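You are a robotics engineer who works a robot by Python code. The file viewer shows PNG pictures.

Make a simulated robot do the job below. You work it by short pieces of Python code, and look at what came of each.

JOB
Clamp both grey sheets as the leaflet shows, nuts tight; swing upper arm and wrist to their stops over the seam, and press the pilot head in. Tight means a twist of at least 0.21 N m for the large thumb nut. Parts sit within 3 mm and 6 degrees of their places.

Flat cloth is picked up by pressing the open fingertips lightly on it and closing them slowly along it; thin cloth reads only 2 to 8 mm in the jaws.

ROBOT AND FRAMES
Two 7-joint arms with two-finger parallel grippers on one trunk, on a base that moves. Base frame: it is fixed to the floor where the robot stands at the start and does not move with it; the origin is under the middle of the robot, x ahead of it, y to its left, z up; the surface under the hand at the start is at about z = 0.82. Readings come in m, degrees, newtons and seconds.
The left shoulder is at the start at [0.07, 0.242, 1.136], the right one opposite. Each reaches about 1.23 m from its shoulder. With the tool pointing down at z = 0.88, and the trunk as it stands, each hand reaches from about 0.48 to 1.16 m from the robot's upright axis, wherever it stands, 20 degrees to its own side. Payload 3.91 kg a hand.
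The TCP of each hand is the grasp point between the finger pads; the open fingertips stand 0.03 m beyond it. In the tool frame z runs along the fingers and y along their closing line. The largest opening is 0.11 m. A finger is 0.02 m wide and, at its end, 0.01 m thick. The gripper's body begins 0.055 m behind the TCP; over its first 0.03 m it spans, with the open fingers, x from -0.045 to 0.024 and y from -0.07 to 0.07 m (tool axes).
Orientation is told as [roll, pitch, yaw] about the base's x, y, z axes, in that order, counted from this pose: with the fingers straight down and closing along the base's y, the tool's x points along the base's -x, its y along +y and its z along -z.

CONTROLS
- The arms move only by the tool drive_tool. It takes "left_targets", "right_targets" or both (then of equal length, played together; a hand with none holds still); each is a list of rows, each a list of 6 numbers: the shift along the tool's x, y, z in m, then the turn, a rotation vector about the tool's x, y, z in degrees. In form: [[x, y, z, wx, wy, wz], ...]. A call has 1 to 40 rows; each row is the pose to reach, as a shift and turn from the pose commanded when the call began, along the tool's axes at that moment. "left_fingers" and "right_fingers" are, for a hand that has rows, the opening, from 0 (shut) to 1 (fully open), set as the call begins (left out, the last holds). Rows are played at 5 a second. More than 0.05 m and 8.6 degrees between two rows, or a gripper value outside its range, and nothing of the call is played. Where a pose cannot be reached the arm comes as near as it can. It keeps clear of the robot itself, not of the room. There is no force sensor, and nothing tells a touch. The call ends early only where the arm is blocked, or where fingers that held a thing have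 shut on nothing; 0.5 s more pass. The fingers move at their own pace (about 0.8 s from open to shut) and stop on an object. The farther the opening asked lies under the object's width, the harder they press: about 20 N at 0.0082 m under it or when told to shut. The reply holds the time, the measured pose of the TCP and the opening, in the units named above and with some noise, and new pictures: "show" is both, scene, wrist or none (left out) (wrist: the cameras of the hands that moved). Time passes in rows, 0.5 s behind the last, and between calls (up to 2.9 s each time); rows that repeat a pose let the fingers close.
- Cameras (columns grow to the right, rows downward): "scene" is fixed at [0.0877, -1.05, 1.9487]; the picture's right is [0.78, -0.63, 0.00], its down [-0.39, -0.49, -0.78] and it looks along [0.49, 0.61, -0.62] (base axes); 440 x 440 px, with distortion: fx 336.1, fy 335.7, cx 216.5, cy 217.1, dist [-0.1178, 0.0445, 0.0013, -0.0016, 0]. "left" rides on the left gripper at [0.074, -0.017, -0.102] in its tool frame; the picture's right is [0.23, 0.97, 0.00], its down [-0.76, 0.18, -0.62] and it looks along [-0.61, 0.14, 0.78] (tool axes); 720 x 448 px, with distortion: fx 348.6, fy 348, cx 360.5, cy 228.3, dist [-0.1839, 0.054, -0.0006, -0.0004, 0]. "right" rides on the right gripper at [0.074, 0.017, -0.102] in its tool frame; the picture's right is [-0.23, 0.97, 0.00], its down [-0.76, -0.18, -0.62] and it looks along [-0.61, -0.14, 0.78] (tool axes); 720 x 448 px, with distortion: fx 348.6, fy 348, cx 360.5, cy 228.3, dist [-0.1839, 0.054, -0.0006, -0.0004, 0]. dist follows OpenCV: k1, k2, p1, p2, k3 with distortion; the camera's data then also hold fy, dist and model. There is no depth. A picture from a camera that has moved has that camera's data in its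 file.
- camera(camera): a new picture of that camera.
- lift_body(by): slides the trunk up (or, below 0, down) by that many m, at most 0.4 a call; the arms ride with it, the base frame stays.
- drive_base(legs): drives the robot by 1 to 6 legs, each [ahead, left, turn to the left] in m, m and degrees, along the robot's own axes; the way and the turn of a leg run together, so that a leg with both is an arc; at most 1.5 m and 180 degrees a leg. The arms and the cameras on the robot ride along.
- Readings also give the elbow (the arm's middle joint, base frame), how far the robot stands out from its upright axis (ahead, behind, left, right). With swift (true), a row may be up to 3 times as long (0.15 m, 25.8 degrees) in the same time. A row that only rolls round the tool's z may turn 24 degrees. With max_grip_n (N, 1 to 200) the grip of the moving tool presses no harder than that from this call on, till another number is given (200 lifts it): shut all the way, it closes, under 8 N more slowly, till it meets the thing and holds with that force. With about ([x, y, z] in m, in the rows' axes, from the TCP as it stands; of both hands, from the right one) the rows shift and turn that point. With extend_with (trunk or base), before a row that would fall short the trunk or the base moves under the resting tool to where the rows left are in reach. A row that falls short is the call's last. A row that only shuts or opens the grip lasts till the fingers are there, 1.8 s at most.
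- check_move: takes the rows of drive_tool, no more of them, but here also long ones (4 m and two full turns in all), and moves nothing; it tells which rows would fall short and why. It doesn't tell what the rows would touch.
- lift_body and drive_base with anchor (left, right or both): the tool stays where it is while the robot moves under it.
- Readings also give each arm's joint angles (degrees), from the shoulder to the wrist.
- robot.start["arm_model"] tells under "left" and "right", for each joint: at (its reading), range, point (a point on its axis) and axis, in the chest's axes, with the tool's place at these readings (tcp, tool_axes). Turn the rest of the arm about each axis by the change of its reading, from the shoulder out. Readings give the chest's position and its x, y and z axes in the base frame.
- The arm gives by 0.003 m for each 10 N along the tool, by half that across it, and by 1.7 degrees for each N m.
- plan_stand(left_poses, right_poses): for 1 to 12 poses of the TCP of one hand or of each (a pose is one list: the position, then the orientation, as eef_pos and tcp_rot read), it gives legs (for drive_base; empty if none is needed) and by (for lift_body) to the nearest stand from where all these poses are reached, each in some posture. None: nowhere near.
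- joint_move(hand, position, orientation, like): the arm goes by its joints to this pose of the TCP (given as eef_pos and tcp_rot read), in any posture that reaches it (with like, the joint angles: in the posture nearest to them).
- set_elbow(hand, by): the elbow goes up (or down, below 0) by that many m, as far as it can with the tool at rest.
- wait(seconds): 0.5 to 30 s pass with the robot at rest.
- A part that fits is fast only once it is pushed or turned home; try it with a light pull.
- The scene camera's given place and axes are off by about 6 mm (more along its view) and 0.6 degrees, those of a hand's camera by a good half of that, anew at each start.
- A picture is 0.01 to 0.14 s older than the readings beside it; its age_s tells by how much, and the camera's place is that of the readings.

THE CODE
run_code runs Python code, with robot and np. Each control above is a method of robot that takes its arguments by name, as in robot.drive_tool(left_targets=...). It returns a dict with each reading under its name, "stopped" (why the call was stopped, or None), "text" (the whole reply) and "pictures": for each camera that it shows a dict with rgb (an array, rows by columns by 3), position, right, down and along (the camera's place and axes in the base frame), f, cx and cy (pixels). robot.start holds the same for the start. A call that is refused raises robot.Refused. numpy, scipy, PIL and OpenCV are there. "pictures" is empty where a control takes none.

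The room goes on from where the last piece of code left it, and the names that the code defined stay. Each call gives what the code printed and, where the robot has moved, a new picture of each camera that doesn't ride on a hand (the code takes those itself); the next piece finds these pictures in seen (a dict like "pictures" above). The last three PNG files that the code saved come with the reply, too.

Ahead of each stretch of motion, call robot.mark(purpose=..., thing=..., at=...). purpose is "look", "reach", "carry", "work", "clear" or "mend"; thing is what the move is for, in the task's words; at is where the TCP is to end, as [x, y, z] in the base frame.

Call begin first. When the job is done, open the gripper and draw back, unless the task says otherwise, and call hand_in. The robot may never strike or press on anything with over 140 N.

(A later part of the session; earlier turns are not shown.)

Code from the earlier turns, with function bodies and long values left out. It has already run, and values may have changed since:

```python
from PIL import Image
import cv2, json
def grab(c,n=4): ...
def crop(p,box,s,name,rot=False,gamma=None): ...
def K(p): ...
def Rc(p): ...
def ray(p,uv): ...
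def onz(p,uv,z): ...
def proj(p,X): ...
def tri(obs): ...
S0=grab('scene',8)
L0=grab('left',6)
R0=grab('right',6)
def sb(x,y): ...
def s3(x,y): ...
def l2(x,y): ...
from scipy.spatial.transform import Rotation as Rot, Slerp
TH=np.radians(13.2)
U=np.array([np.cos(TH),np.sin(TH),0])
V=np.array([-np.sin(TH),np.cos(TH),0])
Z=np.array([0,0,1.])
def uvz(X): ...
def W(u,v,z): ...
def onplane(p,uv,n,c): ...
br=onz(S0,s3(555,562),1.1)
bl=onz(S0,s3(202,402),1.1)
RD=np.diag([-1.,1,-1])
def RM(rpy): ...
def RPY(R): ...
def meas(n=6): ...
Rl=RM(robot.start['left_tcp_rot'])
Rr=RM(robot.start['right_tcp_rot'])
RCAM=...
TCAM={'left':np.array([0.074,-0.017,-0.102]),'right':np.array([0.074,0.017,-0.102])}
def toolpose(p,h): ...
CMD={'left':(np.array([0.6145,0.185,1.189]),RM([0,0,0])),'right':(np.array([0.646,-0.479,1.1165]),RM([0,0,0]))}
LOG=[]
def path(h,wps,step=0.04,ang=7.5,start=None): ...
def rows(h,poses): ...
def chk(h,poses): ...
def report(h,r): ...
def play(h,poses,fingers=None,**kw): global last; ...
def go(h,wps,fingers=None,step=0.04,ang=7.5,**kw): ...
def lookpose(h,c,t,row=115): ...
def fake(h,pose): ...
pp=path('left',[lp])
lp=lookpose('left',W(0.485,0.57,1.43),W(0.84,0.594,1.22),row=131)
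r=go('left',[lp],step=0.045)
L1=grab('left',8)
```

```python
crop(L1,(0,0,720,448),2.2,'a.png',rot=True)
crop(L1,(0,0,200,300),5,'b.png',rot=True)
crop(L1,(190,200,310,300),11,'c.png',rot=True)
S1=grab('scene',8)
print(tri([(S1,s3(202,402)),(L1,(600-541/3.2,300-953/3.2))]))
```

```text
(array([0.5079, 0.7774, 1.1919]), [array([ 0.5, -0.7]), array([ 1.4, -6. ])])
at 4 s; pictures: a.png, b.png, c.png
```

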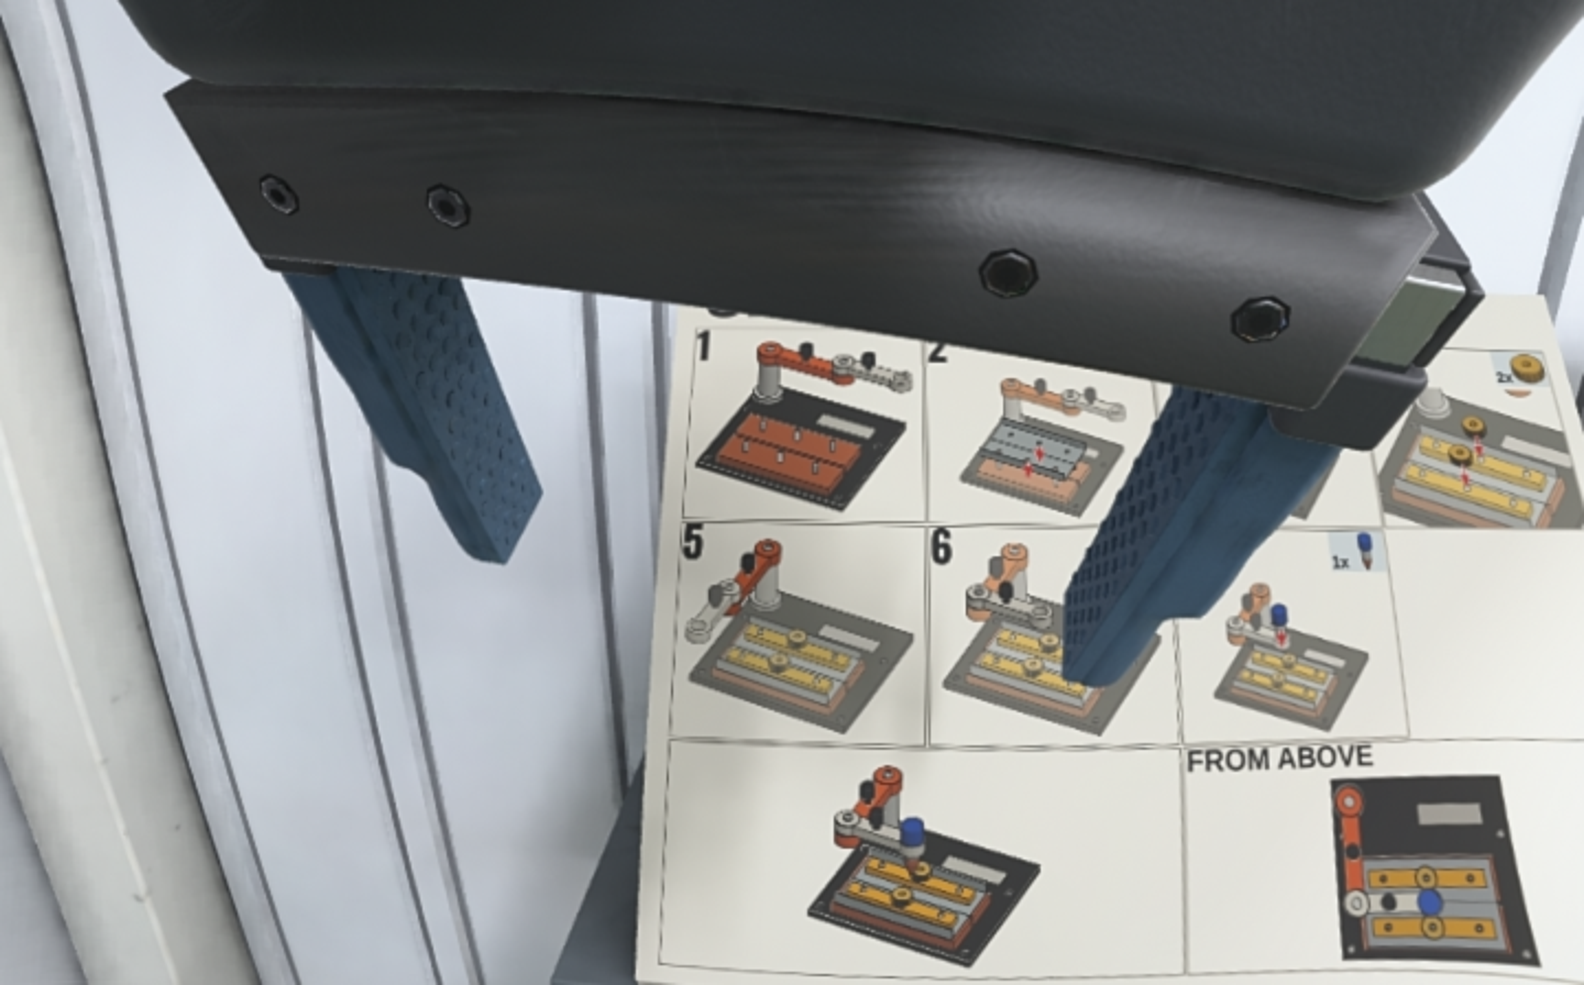

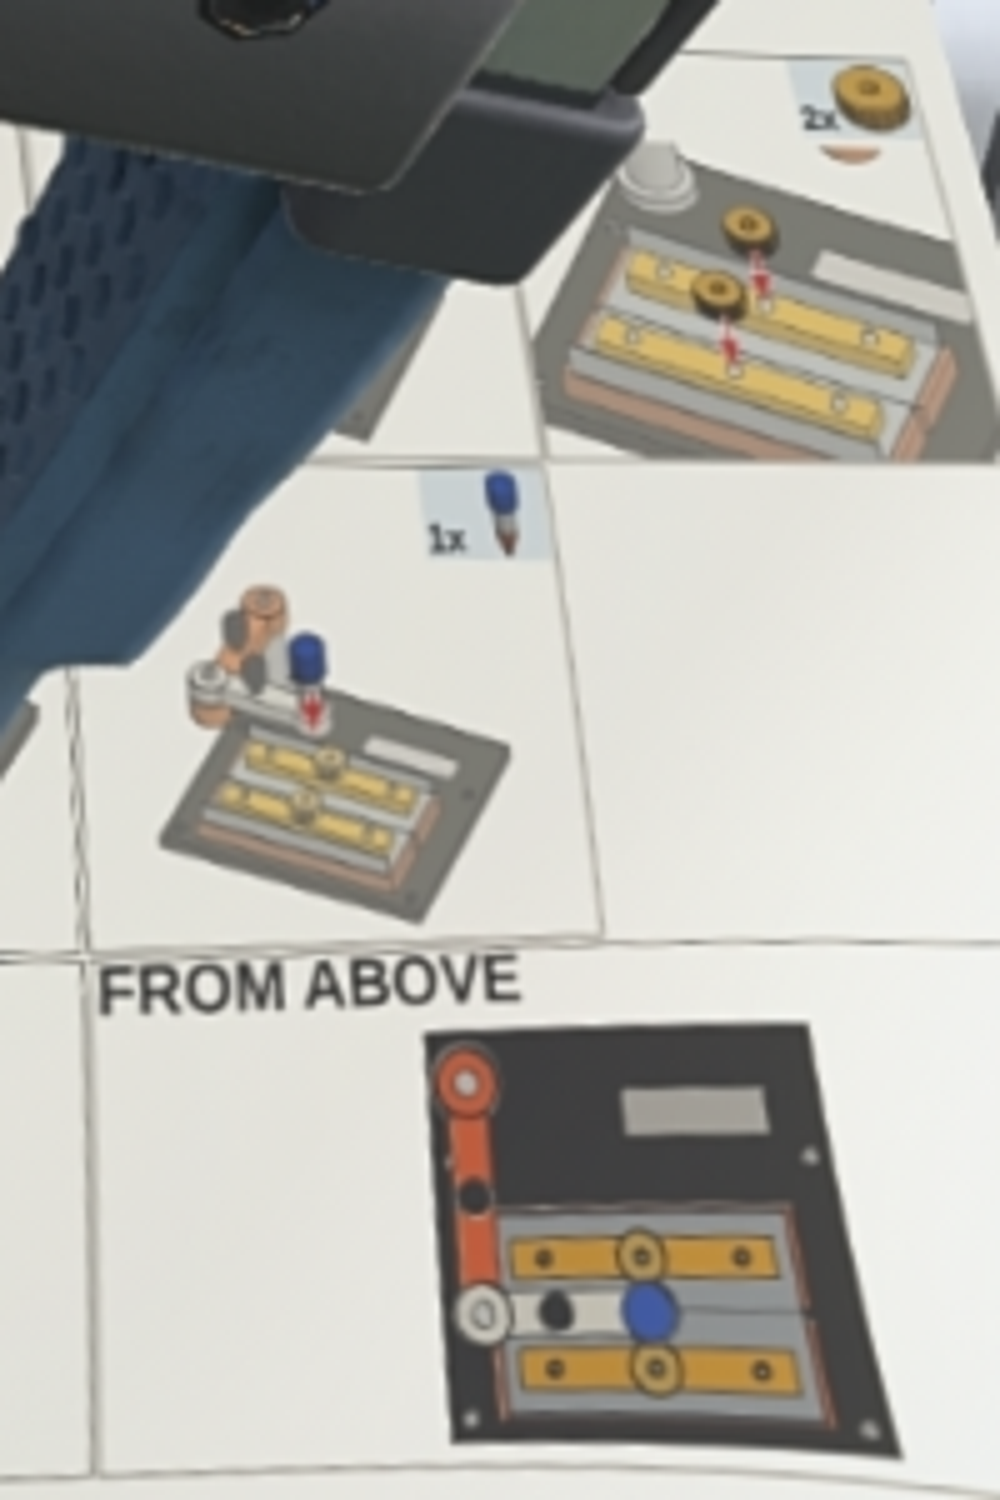

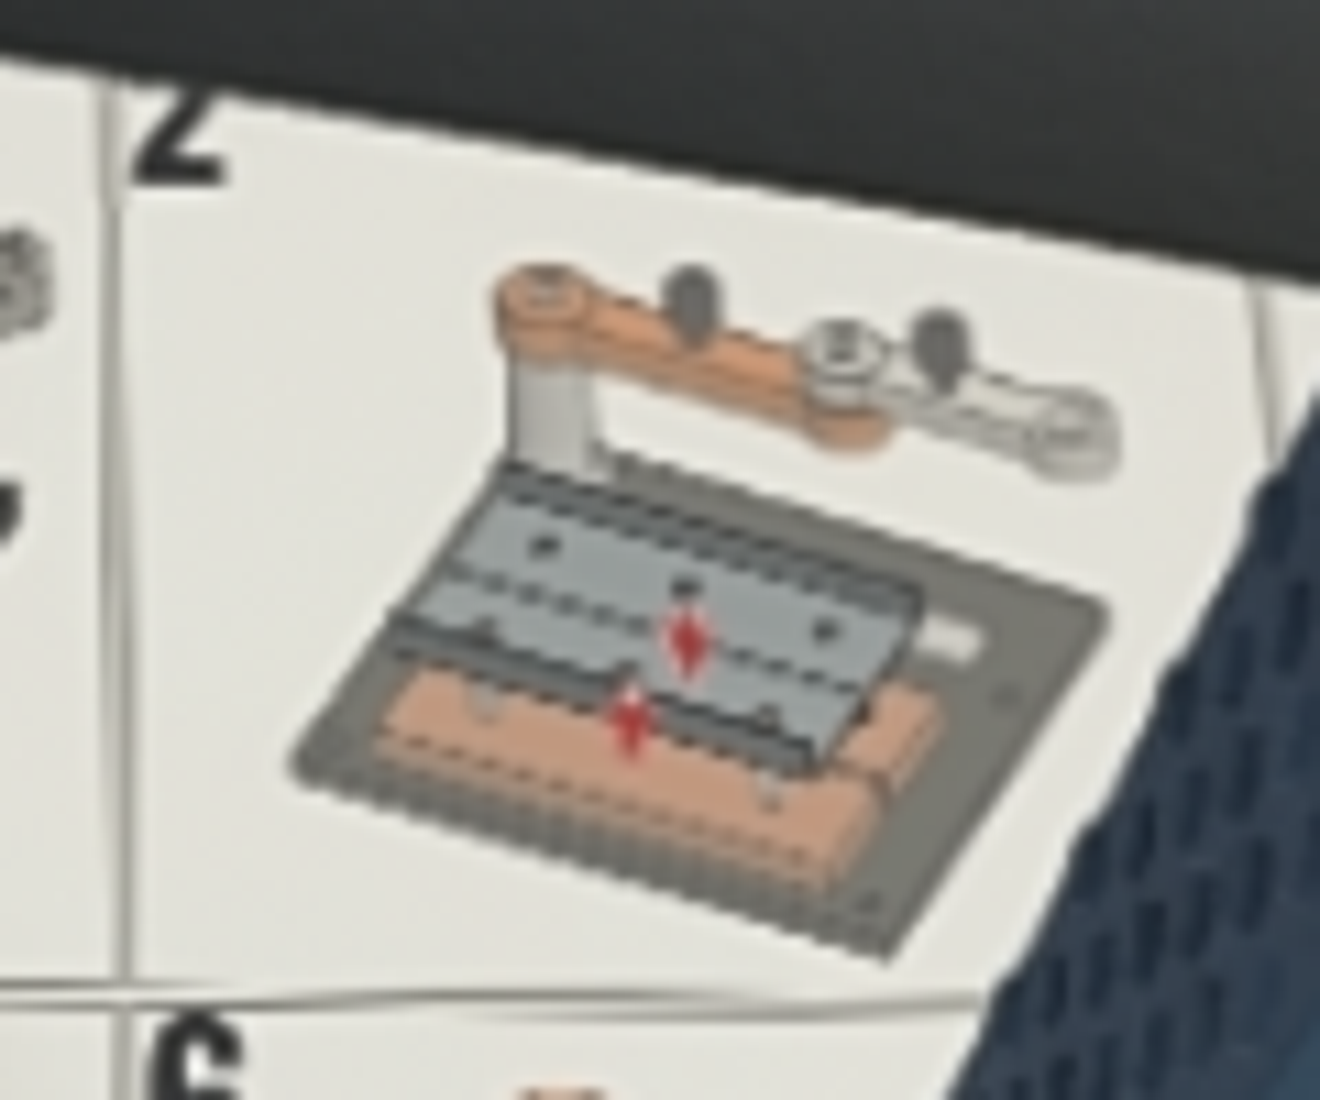

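```python
def dirs(p,pts):
    o=uvz(p['position']); return o,[uvz(ray(p,q)) for q in pts]
def l1(x,y): return (719.5-x/2.2,447.5-y/2.2)
for nm,a,b in [('leaflet bottom',[l2(1375,553),l2(1268,553),l2(700,552),l2(50,548)],[l1(637,979)]),('shelf top edge',[l2(1375,546),l2(700,550)],[l1(551,981)])]:
    o0,d0=dirs(L0,a); o1,d1=dirs(L1,b)
    print(nm,[round(d[0]/-d[2],3) for d in d0],[round(d[0]/-d[2],3) for d in d1])
    s0=d0[0][0]/-d0[0][2]; s1=d1[0][0]/-d1[0][2]
    z=(o0[0]+s0*o0[2]-o1[0]-s1*o1[2])/(s0-s1); print(z,o0[0]+s0*(o0[2]-z))
o0,d0=dirs(L0,[l2(1400,512),l2(700,526),l2(50,520)]); print('shelf under edge slope',[round(d[0]/-d[2],3) for d in d0],o0)
ims=[]
for p,c in [(L0,(661,144)),(R0,(578,14)),(R0,(275,269)),(R0,(314,273))]:
    ims.append(np.array(Image.fromarray(p['rgb']).crop((c[0]-20,c[1]-20,c[0]+20,c[1]+20)).resize((400,400),Image.BICUBIC)))
Image.fromarray(np.hstack(ims)).save('a.png')
def ortho(p,u0,u1,v0,v1,z,res=0.0005):
    us=np.arange(u1,u0,-res); vs=np.arange(v1,v0,-res)
    vv,uu=np.meshgrid(vs,us); X=uu.reshape(-1,1)*U+vv.reshape(-1,1)*V+z*Z
    c=(X-p['position'])@Rc(p); x=c[:,0]/c[:,2]; y=c[:,1]/c[:,2]; r2=x*x+y*y; k1,k2,p1,p2,_=p['dist']; f=1+k1*r2+k2*r2*r2
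    xd=x*f+2*p1*x*y+p2*(r2+2*x*x); yd=y*f+p1*(r2+2*y*y)+2*p2*x*y
    mx=np.where(c[:,2]>0,xd*p['f']+p['cx'],-10).reshape(uu.shape).astype(np.float32); my=(yd*p['fy']+p['cy']).reshape(uu.shape).astype(np.float32)
    return cv2.remap(p['rgb'],mx,my,cv2.INTER_CUBIC)
def orthog(p,u0,u1,v0,v1,z,res=0.0005,g=0.01,name=None,gamma=None):
    a=ortho(p,u0,u1,v0,v1,z,res)
    if gamma: a=(255*(a/255.)**gamma).astype(np.uint8)
    a=a.copy()
    for u in np.arange(np.ceil(u0/g)*g,u1,g):
        y=int(round((u1-u)/res)); cv2.putText(a,f'{u:.3f}',(0,y+4),0,0.4,(255,0,255),1)
        for v in np.arange(np.ceil(v0/g)*g,v1,g):
            x=int(round((v1-v)/res)); cv2.drawMarker(a,(x,y),(255,0,255),cv2.MARKER_CROSS,5,1)
    for v in np.arange(np.ceil(v0/g)*g,v1,g):
        x=int(round((v1-v)/res)); cv2.putText(a,f'{v:.3f}',(x-18,12),0,0.4,(255,0,255),1)
    if name: Image.fromarray(a).save(name)
    return a
ims=[]
for p,c in [(L0,(661,144)),(R0,(578,14)),(R0,(275,269)),(S1,s3(961,978))]:
    q=uvz(onz(p,c,0.83)); print(q); ims.append(orthog(p,q[0]-.03,q[0]+.03,q[1]-.03,q[1]+.03,0.83,0.00015)[:400,:400])
Image.fromarray(np.hstack(ims)).save('b.png')
orthog(S1,0.38,0.92,-1.2,0.72,0.825,0.0011,0.1,'c.png');
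```

```text
leaflet bottom [np.float64(1.106), np.float64(1.092), np.float64(1.046), np.float64(1.076)] [np.float64(0.814)]
1.1802088626177922 0.6878369092500898
shelf top edge [np.float64(1.081), np.float64(1.04)] [np.float64(0.793)]
1.1889663078897477 0.6755694956106831
shelf under edge slope [np.float64(0.967), np.float64(0.972), np.float64(0.981)] [0.5653 0.0398 1.291 ]
[0.7612 0.5222 0.83  ]
[ 0.5715 -0.3854  0.83  ]
[ 0.7415 -0.8754  0.83  ]
[ 0.6659 -0.9082  0.83  ]
at 4 s; pictures: a.png, b.png, c.png
```

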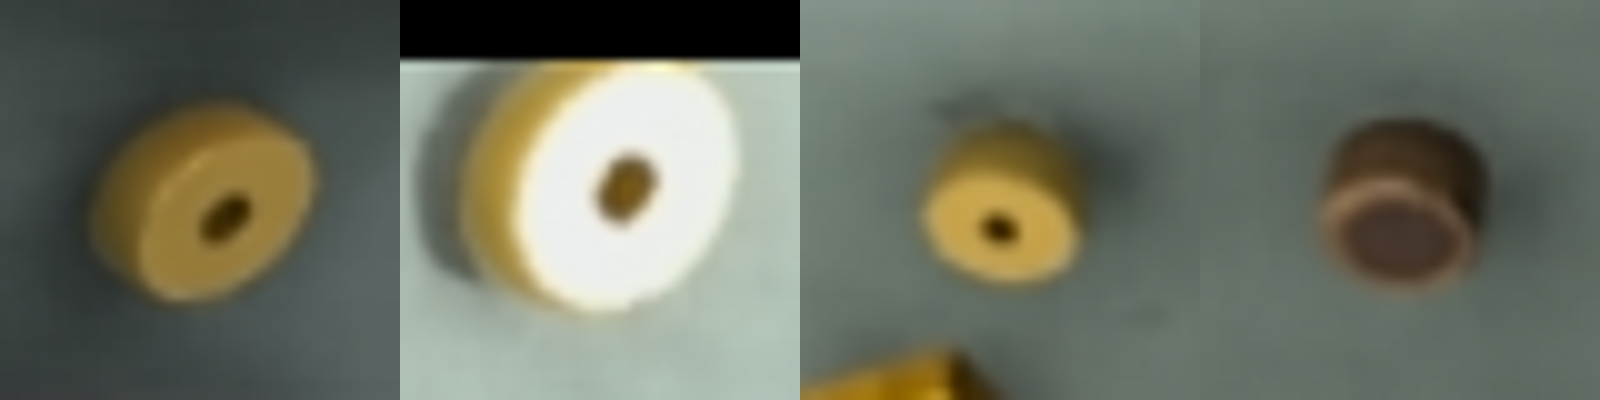

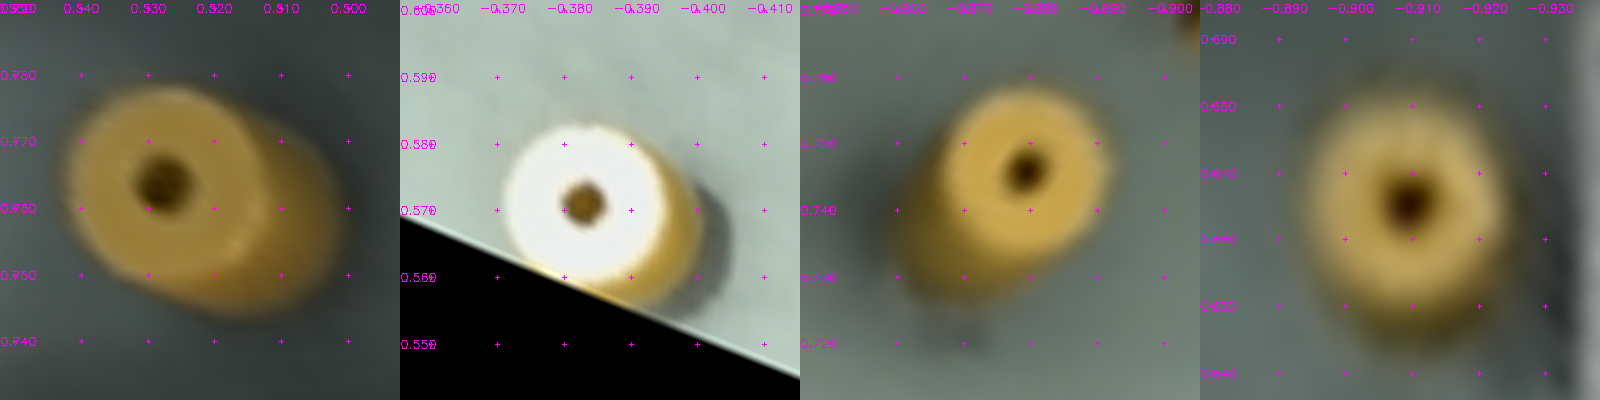

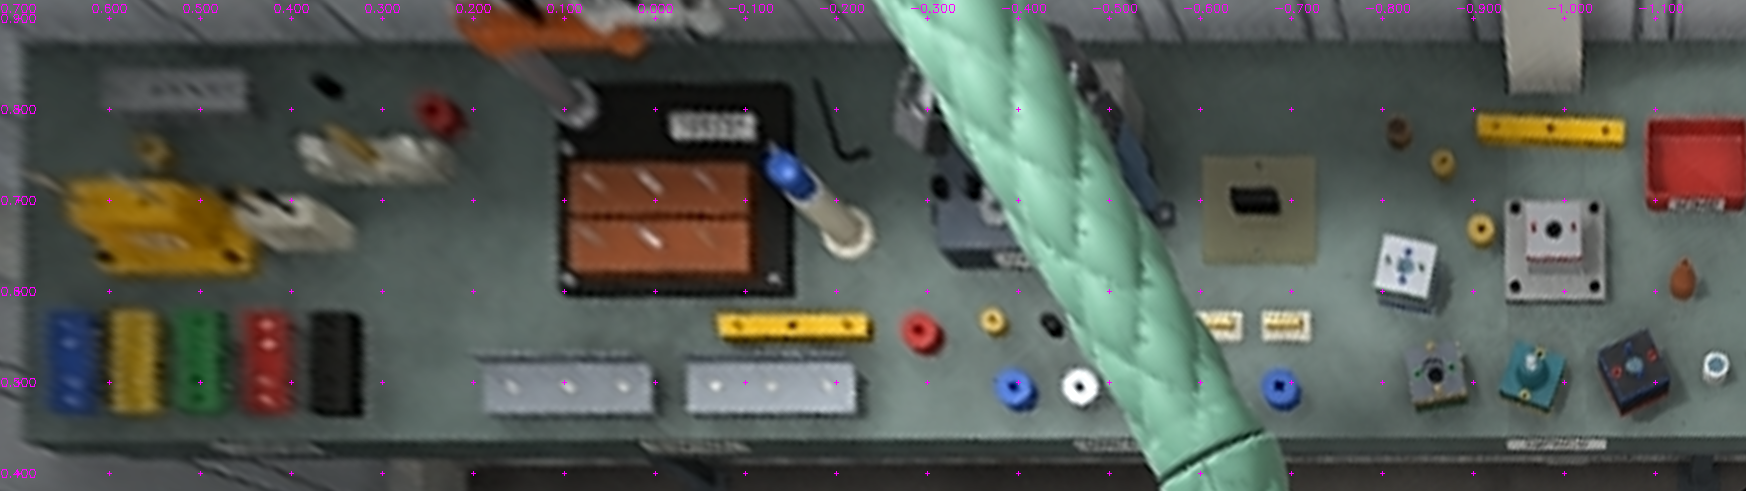

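```python
AM=robot.start['arm_model']
def fk(h,q,r=None,full=False):
    r=r or last
    m=AM[h]; Rt=np.eye(3); t=np.zeros(3); pts=[];axs=[]
    for i in range(7):
        p=np.array(m['point'][i]);a=np.array(m['axis'][i]);a=a/np.linalg.norm(a)
        pts.append(Rt@p+t);axs.append(Rt@a)
        Ri=Rot.from_rotvec(a*np.radians(q[i]-m['at'][i])).as_matrix()
        t=t+Rt@(p-Ri@p);Rt=Rt@Ri
    C=np.array(r['chest axes']).T;c=np.array(r['chest position'])
    P_=C@(Rt@np.array(m['tcp'])+t)+c;R_=C@Rt@np.array(m['tool_axes']).T
    if full: return P_,R_,np.array(pts)@C.T+c,np.array(axs)@C.T
    return P_,R_
def sim(h,poses,q=None,verbose=True,every=3):
    q=np.array(last[h+'_joint angles'] if q is None else q,float); rg=np.array(AM[h]['range'])
    for k,(p,R) in enumerate(poses):
        for it in range(60):
            P_,R_,pts,axs=fk(h,q,full=True)
            e=np.r_[p-P_,0.3*Rot.from_matrix(R@R_.T).as_rotvec()]
            if np.linalg.norm(e)<1e-4:break
            J=np.vstack([np.cross(axs,P_-pts).T,0.3*axs.T])
            dq=J.T@np.linalg.solve(J@J.T+1e-5*np.eye(6),e)
            bad=((q>=rg[:,1])&(dq>0))|((q<=rg[:,0])&(dq<0))
            if bad.any():
                J[:,bad]=0; dq=J.T@np.linalg.solve(J@J.T+1e-5*np.eye(6),e)
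            dq=np.degrees(dq); dq*=min(1,3/np.abs(dq).max()); q=np.clip(q+dq,rg[:,0],rg[:,1])
        if verbose and (k%every==every-1 or k==len(poses)-1): print(k,'q',np.round(q),'elbow',np.round(uvz(pts[3]),3),'wrist',np.round(uvz(pts[5]),3),'res',round(np.linalg.norm(e),4))
    return q
print(fk('left',last['left_joint angles'])[0],last['left_eef_pos'])
sim('left',path('left',[lp],start=(np.array([0.6145,0.185,1.189]),RM([0,0,0]))),q=robot.start['left_joint angles'],every=30)
def RB(yaw,tilt=0,roll=0):
    # yaw from bench axes; tilt>0 leans the wrist away from the camera side
    return Rot.from_euler('z',np.degrees(TH)+yaw,degrees=True).as_matrix()@Rot.from_euler('y',tilt,degrees=True).as_matrix()@Rot.from_euler('x',roll,degrees=True).as_matrix()@RD
def tip(u,v,z,R): return (W(u,v,z)-0.03*R[:,2],R)
Rg=RB(90,20); print(uvz(Rg[:,2]),uvz(Rg[:,0]))
hv=tip(0.525,0.085,0.98,Rg)
pp=path('left',[hv]); sim('left',pp); chk('left',pp)
f=fake('left',hv); print(uvz(f['position'])); print(proj(f,[W(.495,.02,.83),W(.495,.14,.83),W(.713,-.075,.87),W(.713,.045,.87),W(.653,-.075,.87)]))
f=fake('left',tip(0.522,0.08,0.84,Rg)); print(proj(f,[W(.495,.02,.83),W(.495,.08,.83),W(.495,.14,.83)]))
```

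```text
[0.4439 0.7047 1.3984] [0.4559, 0.7027, 1.3962]
14 q [ 110.   93.  -56.  111.  -93.  110. -164.] elbow [0.241 0.752 1.154] wrist [0.493 0.57  1.546] res 0.0
[ 0.     -0.342  -0.9397] [ 0.     -0.9397  0.342 ]
2 q [ 112.   92.  -64.  121.  -88.  113. -131.] elbow [0.252 0.749 1.154] wrist [0.503 0.475 1.489] res 0.0001
5 q [108.  89. -68. 129. -80. 112. -99.] elbow [0.281 0.741 1.161] wrist [0.515 0.389 1.429] res 0.0001
8 q [104.  84. -72. 134. -75. 105. -68.] elbow [0.322 0.726 1.166] wrist [0.525 0.313 1.363] res 0.0
11 q [ 99.  79. -76. 139. -74.  94. -40.] elbow [0.373 0.703 1.164] wrist [0.53  0.245 1.292] res 0.0
14 q [ 93.  72. -81. 141. -79.  80. -13.] elbow [0.431 0.668 1.149] wrist [0.528 0.181 1.214] res 0.0
15 q [ 90.  69. -83. 142. -82.  75.  -4.] elbow [0.452 0.653 1.14 ] wrist [0.525 0.16  1.187] res 0.0
every row is in reach
[0.542  0.0606 1.1293]
[[ 398.3528   75.543 ]
 [ 366.8216  212.0413]
 [  89.2254 -184.1594]
 [ 103.9442   48.3403]
 [ 204.6734 -131.1642]]
[[446.3993  55.2928]
 [413.9686 183.9623]
 [384.3252 294.2525]]
at 4 s; pictures: scene
```

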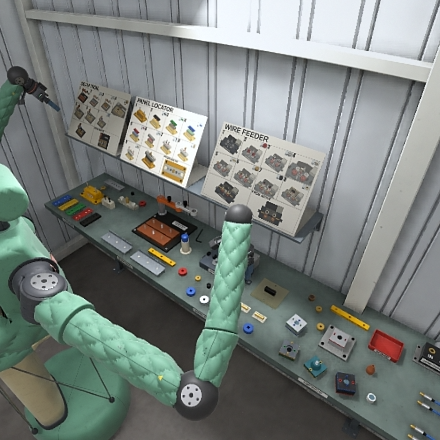

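```python
VIEWS={'L0':L0,'L1':L1,'R0':R0}
def snap(h,name,n=5):
    p=grab(h,n); p['cmd']=CMD[h]; p['hand']=h; p['read']=(np.array(last[h+'_eef_pos']),RM(last[h+'_tcp_rot'])); p['w']=last[h+'_width']; VIEWS[name]=p
    t,R=toolpose(p,h); print(name,'cam-derived minus cmd mm',np.round(uvz(t-CMD[h][0])*1000,1),np.round(Rot.from_matrix(R@CMD[h][1].T).as_rotvec(degrees=True),2))
    return p
def mark(pu,th,at): robot.mark(purpose=pu,thing=th,at=[float(x) for x in at])
mark('reach','grey sheet',tip(0.522,0.08,0.84,Rg)[0])
w1=tip(0.545,0.13,1.03,RB(65,10))
pp=path('left',[w1],step=0.045,ang=8); sim('left',pp,every=4)
play('left',pp)
L2=snap('left','L2'); crop(L2,(0,0,720,448),2,'a.png')
```

```text
3 q [ 110.   89.  -66.  124.  -85.  115. -120.] elbow [0.275 0.743 1.161] wrist [0.515 0.426 1.465] res 0.0
7 q [104.  82. -72. 132. -75. 110. -77.] elbow [0.347 0.715 1.173] wrist [0.539 0.299 1.375] res 0.0001
11 q [ 97.  71. -78. 136. -72.  95. -40.] elbow [0.436 0.664 1.167] wrist [0.558 0.19  1.274] res 0.0
12 q [ 95.  68. -80. 136. -73.  91. -32.] elbow [0.459 0.647 1.16 ] wrist [0.561 0.165 1.247] res 0.0
t 6.9 stopped None uvz [0.5437 0.134  1.0607] rot [0.2, 9.7, 78.4] err mm [-3.5 -0.7  1.2] deg [0.33 0.13 0.17] w 0.1099 q [98.5, 69.6, -82.4, 138.0, -71.4, 89.8, -31.8] elbow [0.4488 0.6537 1.1741] chest z 1.1342
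L2 cam-derived minus cmd mm [-2.5 -0.8  1. ] [0.47 0.17 0.14]
at 7 s; pictures: scene, a.png
```

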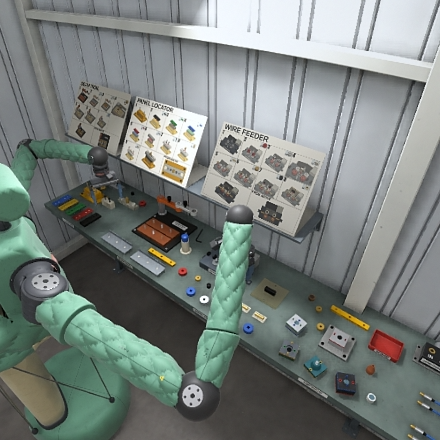

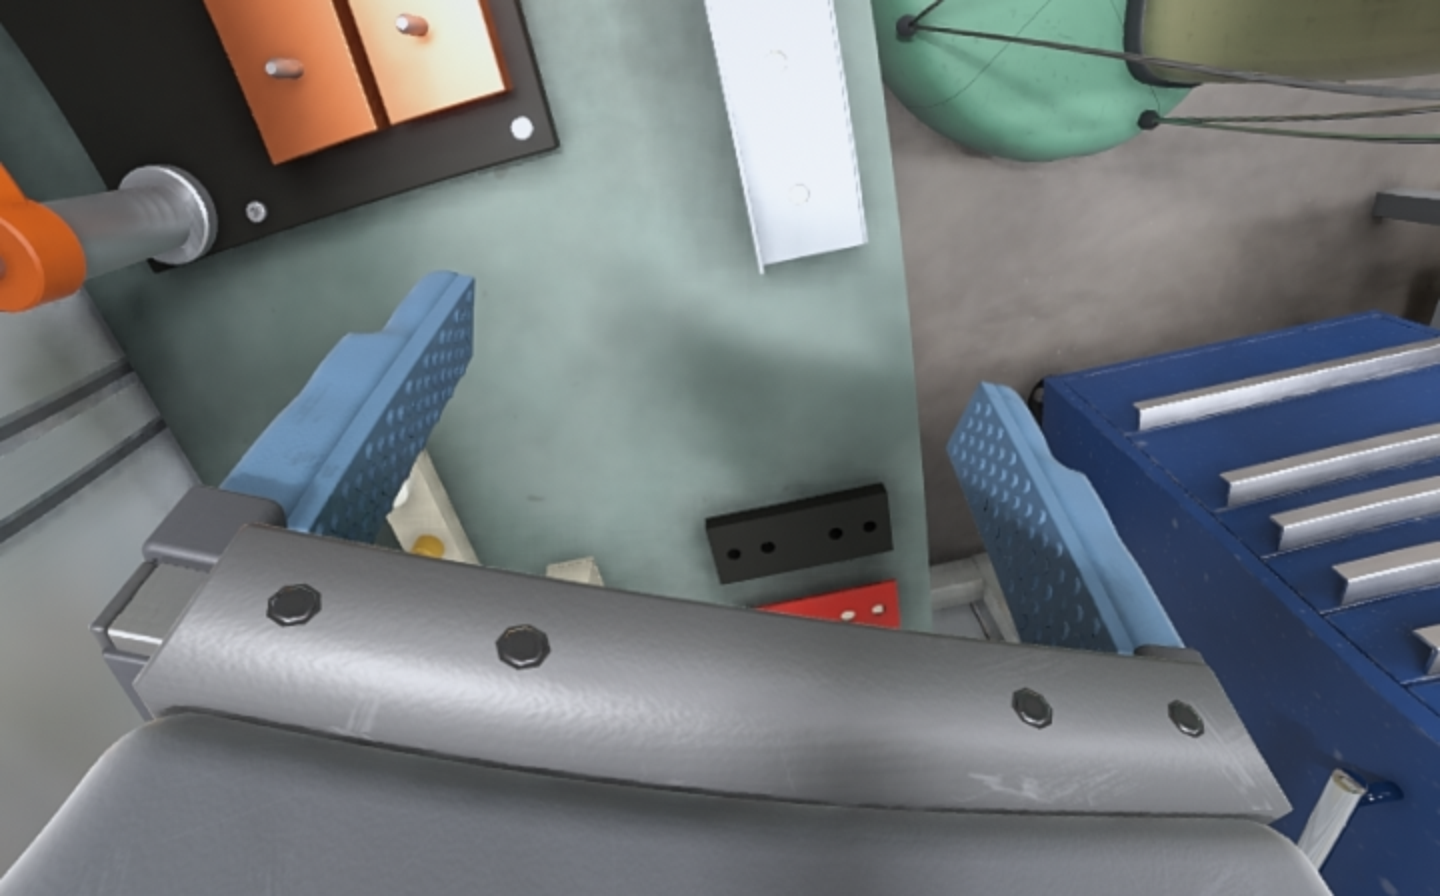

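```python
print('cab',uvz(onz(L2,l2(1045,378),0.1)),uvz(onz(L2,l2(1375,313),0.1)))
for z in [0.82,0.83,0.84]: print(z,[uvz(onz(L2,l2(*a),z)) for a in [(777,60),(799,194),(867,242),(762,273)]])
for k,(a,b) in {'FL':((775,54),(521,127)),'BL':((768,271),(256,211))}.items():
    X,e=tri([(L0,l2(*a)),(L2,l2(*b))]); print(k,uvz(X),e)
go('left',[tip(0.53,0.075,0.93,Rg)],fingers=0.3,step=0.035)
L3=snap('left','L3'); crop(L3,(0,0,720,448),2,'a.png')
```

```text
cab [0.0261 0.6464 0.1   ] [-0.6666  0.6509  0.1   ]
0.82 [array([0.4945, 0.0714, 0.82  ]), array([0.4952, 0.135 , 0.82  ]), array([0.4647, 0.1657, 0.82  ]), array([0.5206, 0.1707, 0.82  ])]
0.83 [array([0.4958, 0.0715, 0.83  ]), array([0.4964, 0.1334, 0.83  ]), array([0.4668, 0.1631, 0.83  ]), array([0.5211, 0.168 , 0.83  ])]
0.84 [array([0.497 , 0.0716, 0.84  ]), array([0.4976, 0.1317, 0.84  ]), array([0.4688, 0.1606, 0.84  ]), array([0.5215, 0.1653, 0.84  ])]
FL [0.6234 0.0745 0.8023] [array([-0.4, -0.3]), array([-0.2,  0.6])]
BL [0.7724 0.0746 0.8115] [array([0.1, 0. ]), array([ 0. , -0.1])]
t 8.8 stopped None uvz [0.5303 0.086  0.958 ] rot [0.0, 20.0, 103.0] err mm [ 0.3  0.7 -0.2] deg [ 0.  -0.  -0.2] w 0.0329 q [88.7, 69.5, -87.9, 142.8, -88.7, 70.8, -3.9] elbow [0.4546 0.6502 1.1336] chest z 1.1358
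L3 cam-derived minus cmd mm [ 1.4  2.3 -0.5] [ 0.25  0.08 -0.14]
at 9 s; pictures: scene, a.png
```

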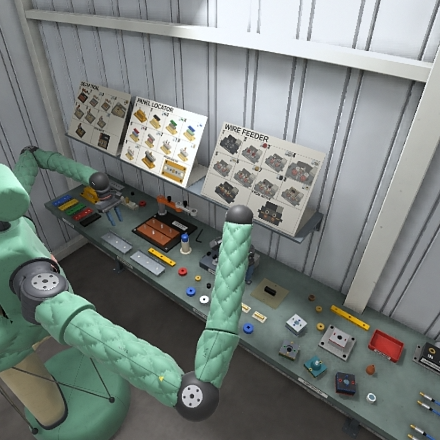

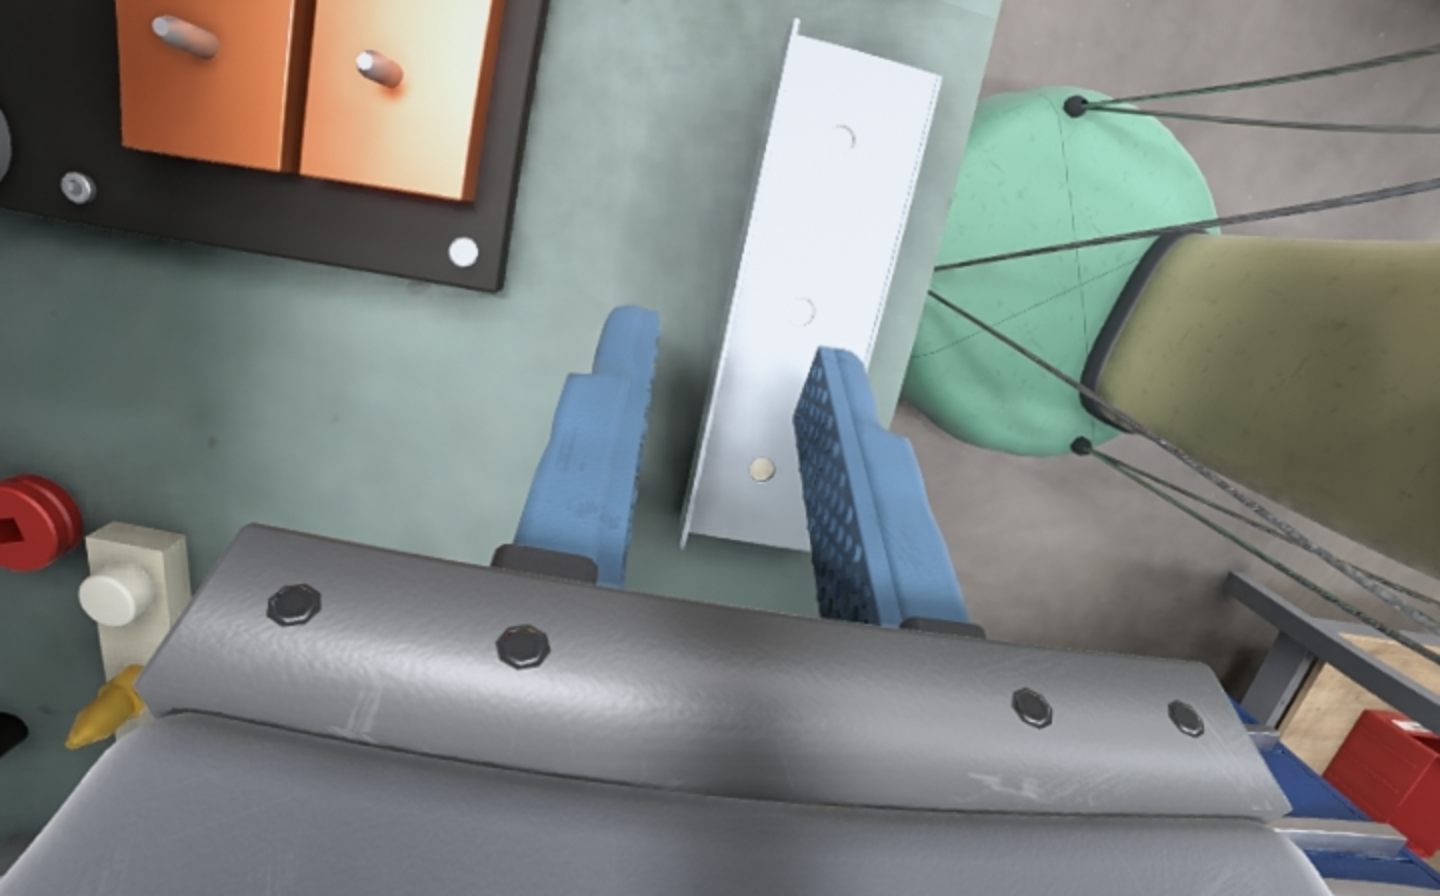

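```python
L3b=snap('left','L3b')
g=lambda p: cv2.cvtColor(p['rgb'],cv2.COLOR_RGB2GRAY).astype(np.float32)
print(cv2.phaseCorrelate(g(L3)[0:150,0:280],g(L3b)[0:150,0:280]))
print(robot.camera(camera='left')['text'])
def tiles(items,name,half=16,s=10,cols=5,gamma=None,stretch=True):
    ims=[]
    for it in items:
        p,c=it[0],it[1]
        cx,cy=int(round(c[0])),int(round(c[1]))
        a=np.array(Image.fromarray(p['rgb']).crop((cx-half,cy-half,cx+half+1,cy+half+1))).astype(float)
        if stretch:
            m=a.sum(2)>0; lo,hi=a[m].min(),a[m].max(); a=np.clip((a-lo)/(hi-lo+1e-6),0,1)*255
        if gamma: a=255*(a/255)**gamma
        a=cv2.resize(a.astype(np.uint8),None,fx=s,fy=s,interpolation=cv2.INTER_CUBIC)
        for x in range(cx-half,cx+half+1):
            if x%5==0:
                X=int((x-cx+half+.5)*s); cv2.line(a,(X,0),(X,6),(255,0,255),1)
                if x%10==0: cv2.putText(a,str(x),(X-12,18),0,0.4,(255,0,255),1)
        for y in range(cy-half,cy+half+1):
            if y%5==0:
                Y=int((y-cy+half+.5)*s); cv2.line(a,(0,Y),(6,Y),(255,0,255),1)
                if y%10==0: cv2.putText(a,str(y),(8,Y+4),0,0.4,(255,0,255),1)
        cv2.drawMarker(a,(int((c[0]-cx+half+.5)*s),int((c[1]-cy+half+.5)*s)),(255,0,0),cv2.MARKER_CROSS,11,1)
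        if len(it)>2:
            for q in it[2]: cv2.circle(a,(int((q[0]-cx+half+.5)*s),int((q[1]-cy+half+.5)*s)),1,(0,200,0),-1)
        a[:, -1]=0; a[-1]=0
        ims.append(a)
    while len(ims)%cols: ims.append(np.zeros_like(ims[0]))
    Image.fromarray(np.vstack([np.hstack(ims[i:i+cols]) for i in range(0,len(ims),cols)])).save(name)
tiles([(L3b,l2(*a)) for a in [(841,139),(801,311),(762,469),(941,76),(797,19),(683,548),(463,252),(76,187),(365,62),(160,25),(461,199),(123,146),(281,170),(301,174),(690,535)]],'a.png')
tiles([(L2,l2(*a)) for a in [(777,60),(799,194),(867,242),(762,273),(521,127),(256,211),(402,22),(270,68),(505,90),(274,164)]]+[(L0,l2(*a)) for a in [(775,54),(768,271),(409,69),(686,110),(690,211),(586,111),(593,214),(483,118),(498,216),(746,56)]],'b.png')
```

```text
L3b cam-derived minus cmd mm [ 1.4  2.3 -0.5] [ 0.25  0.08 -0.14]
((0.0013355226787439278, 0.003819662743723029), 0.996378414189374)
taken
at 9 s; pictures: a.png, b.png
```

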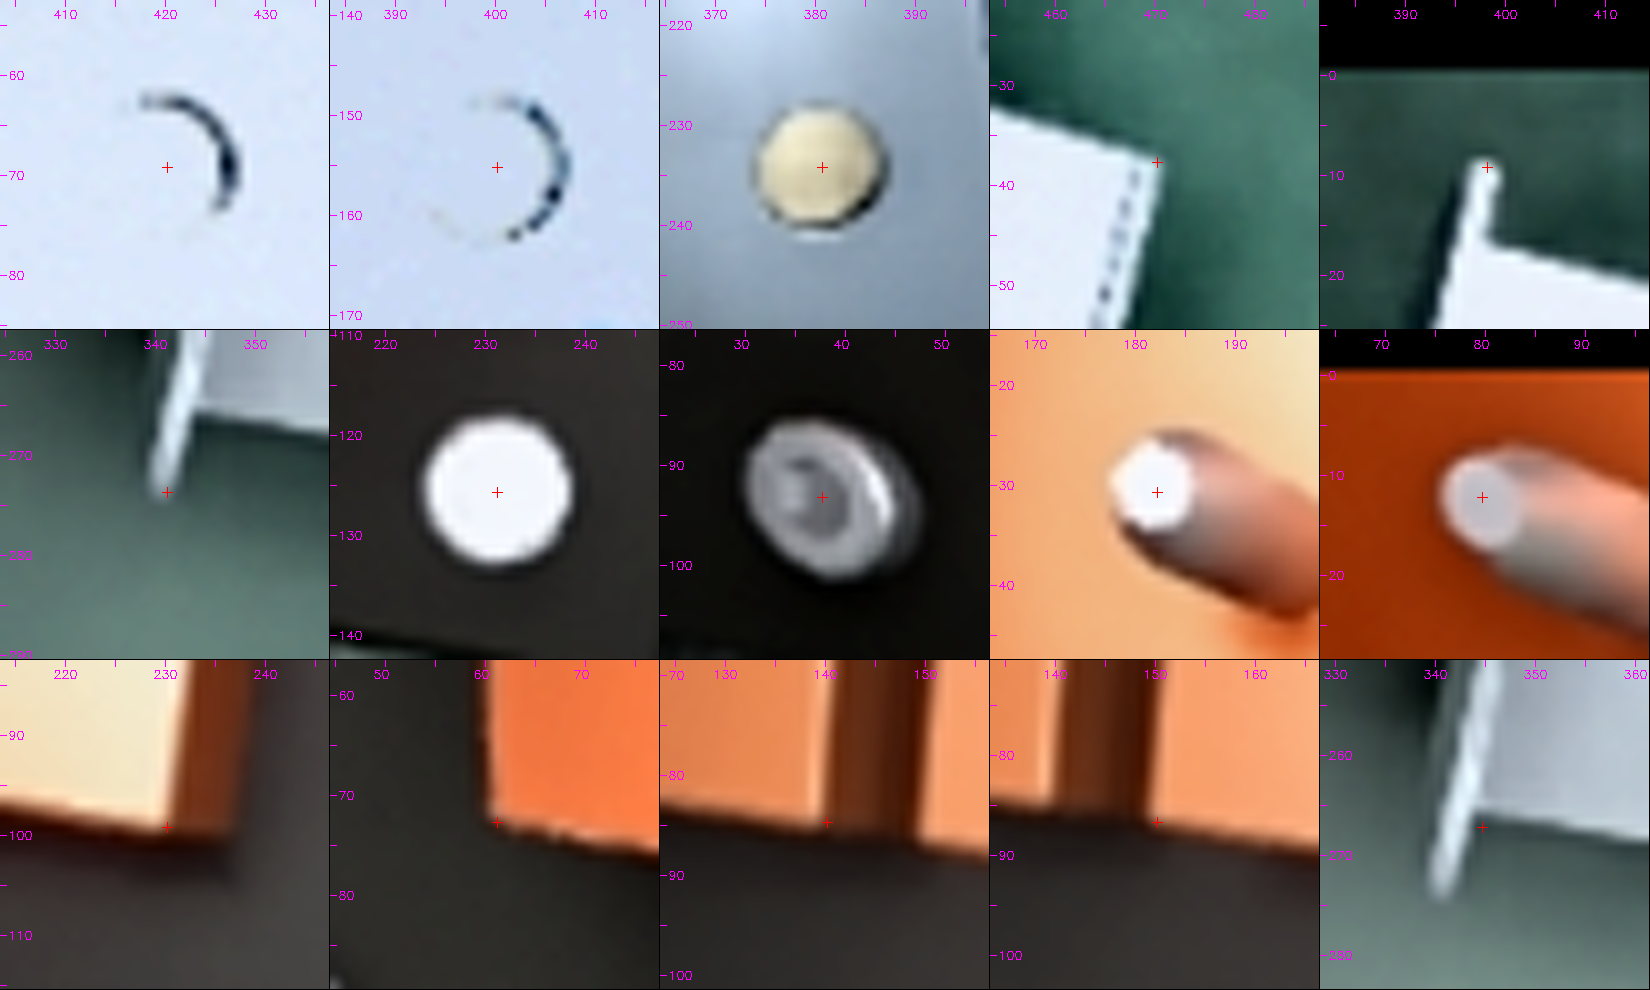

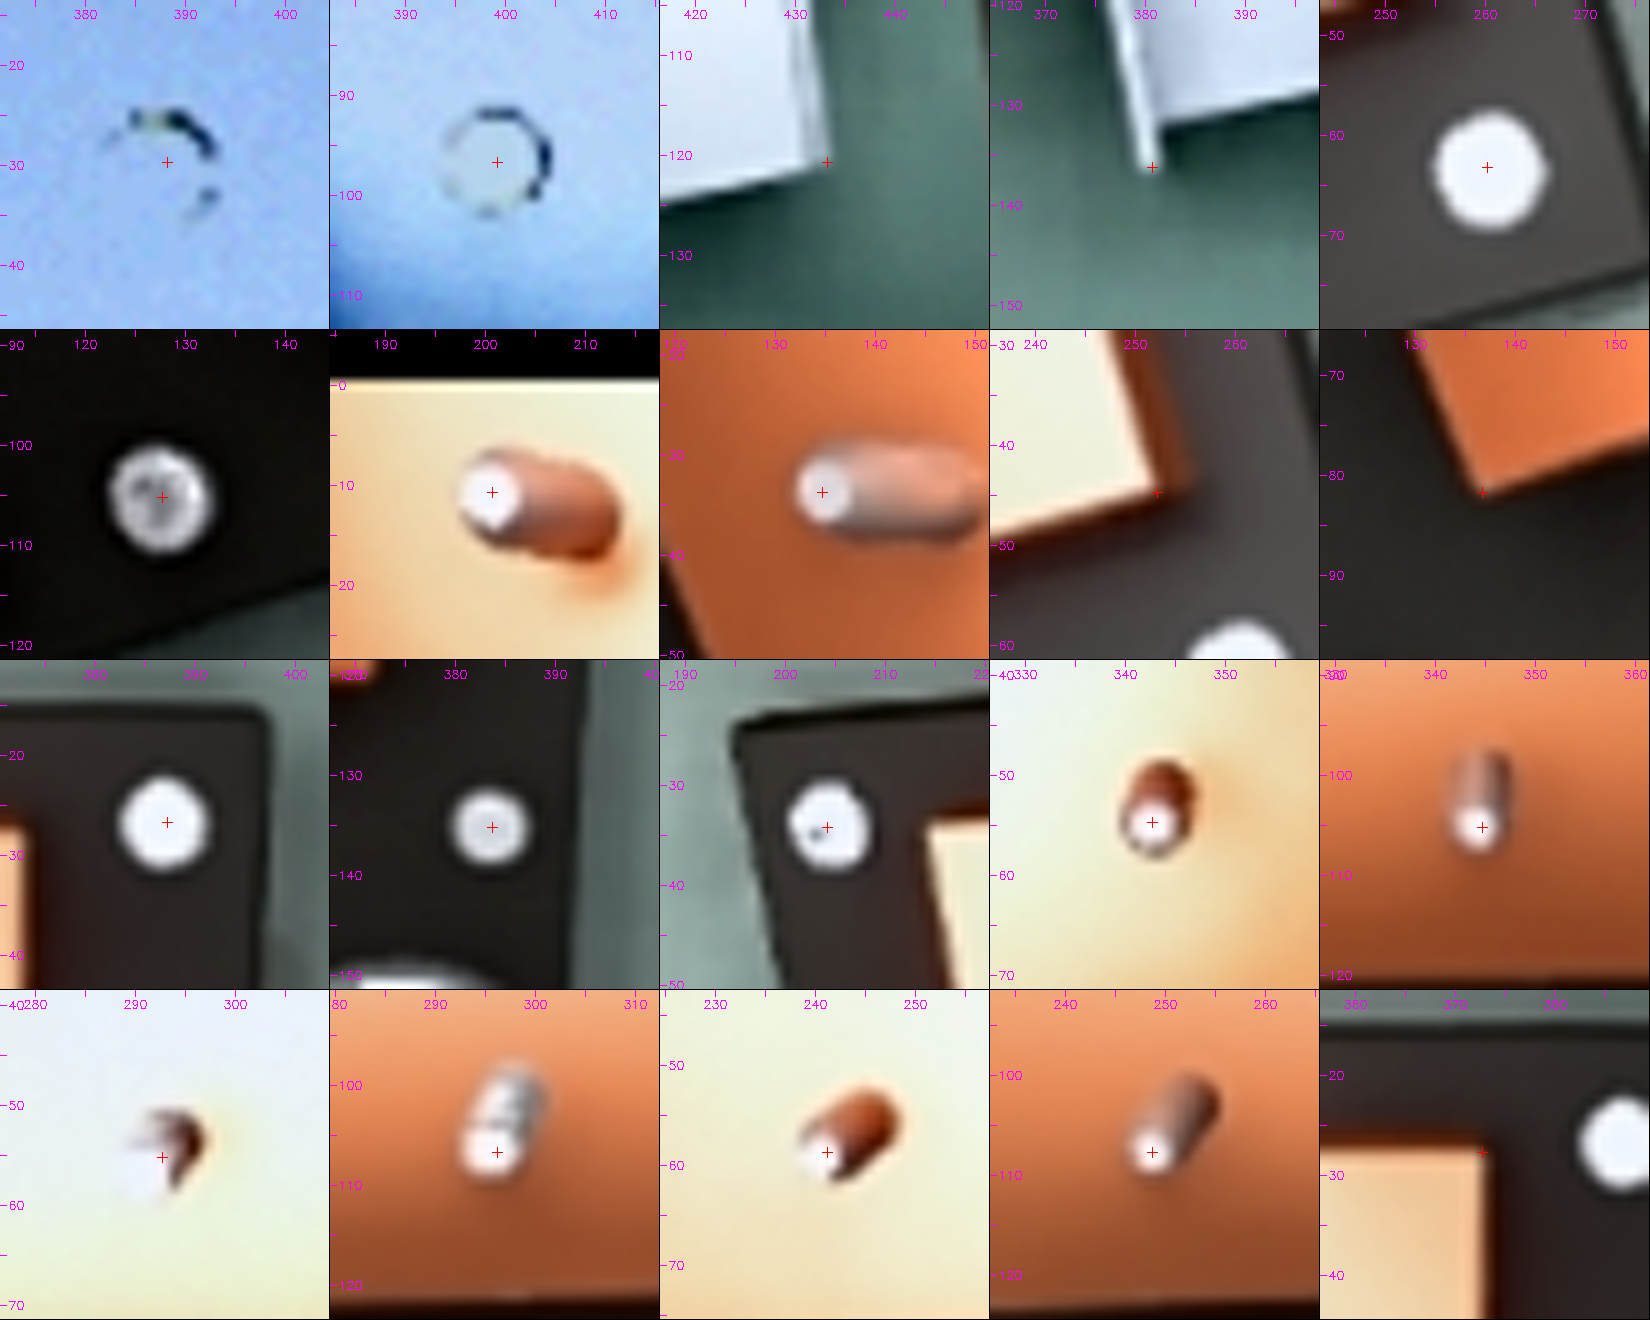

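```python
def tproj(h,Xt):
    f=fake(h,(np.zeros(3),np.eye(3))); return proj(f,Xt)
for w in [0.11,0.033]:
    print(w,tproj('left',[[x,s*w/2,0.03] for s in (-1,1) for x in (0.01,-0.01)]))
def fp(w,s): return tproj('left',[[x,s*w/2,0.03] for x in (0.01,-0.01)])
tiles([(L2,(236,160),fp(.11,-1)),(L2,(485,208),fp(.11,1)),(L3,(325,170),fp(.033,-1)),(L3,(405,190),fp(.033,1)),(L1,(236,160),fp(.11,-1)),(L1,(485,208),fp(.11,1))],'a.png',half=30,s=9,cols=3)
```

```text
0.11 [[234.2403 130.4327]
 [233.0898 172.1556]
 [484.4115 182.7973]
 [466.9189 217.4919]]
0.033 [[326.5339 148.0873]
 [318.8106 188.1525]
 [403.1459 164.214 ]
 [390.2425 202.0333]]
at 9 s; pictures: a.png
```

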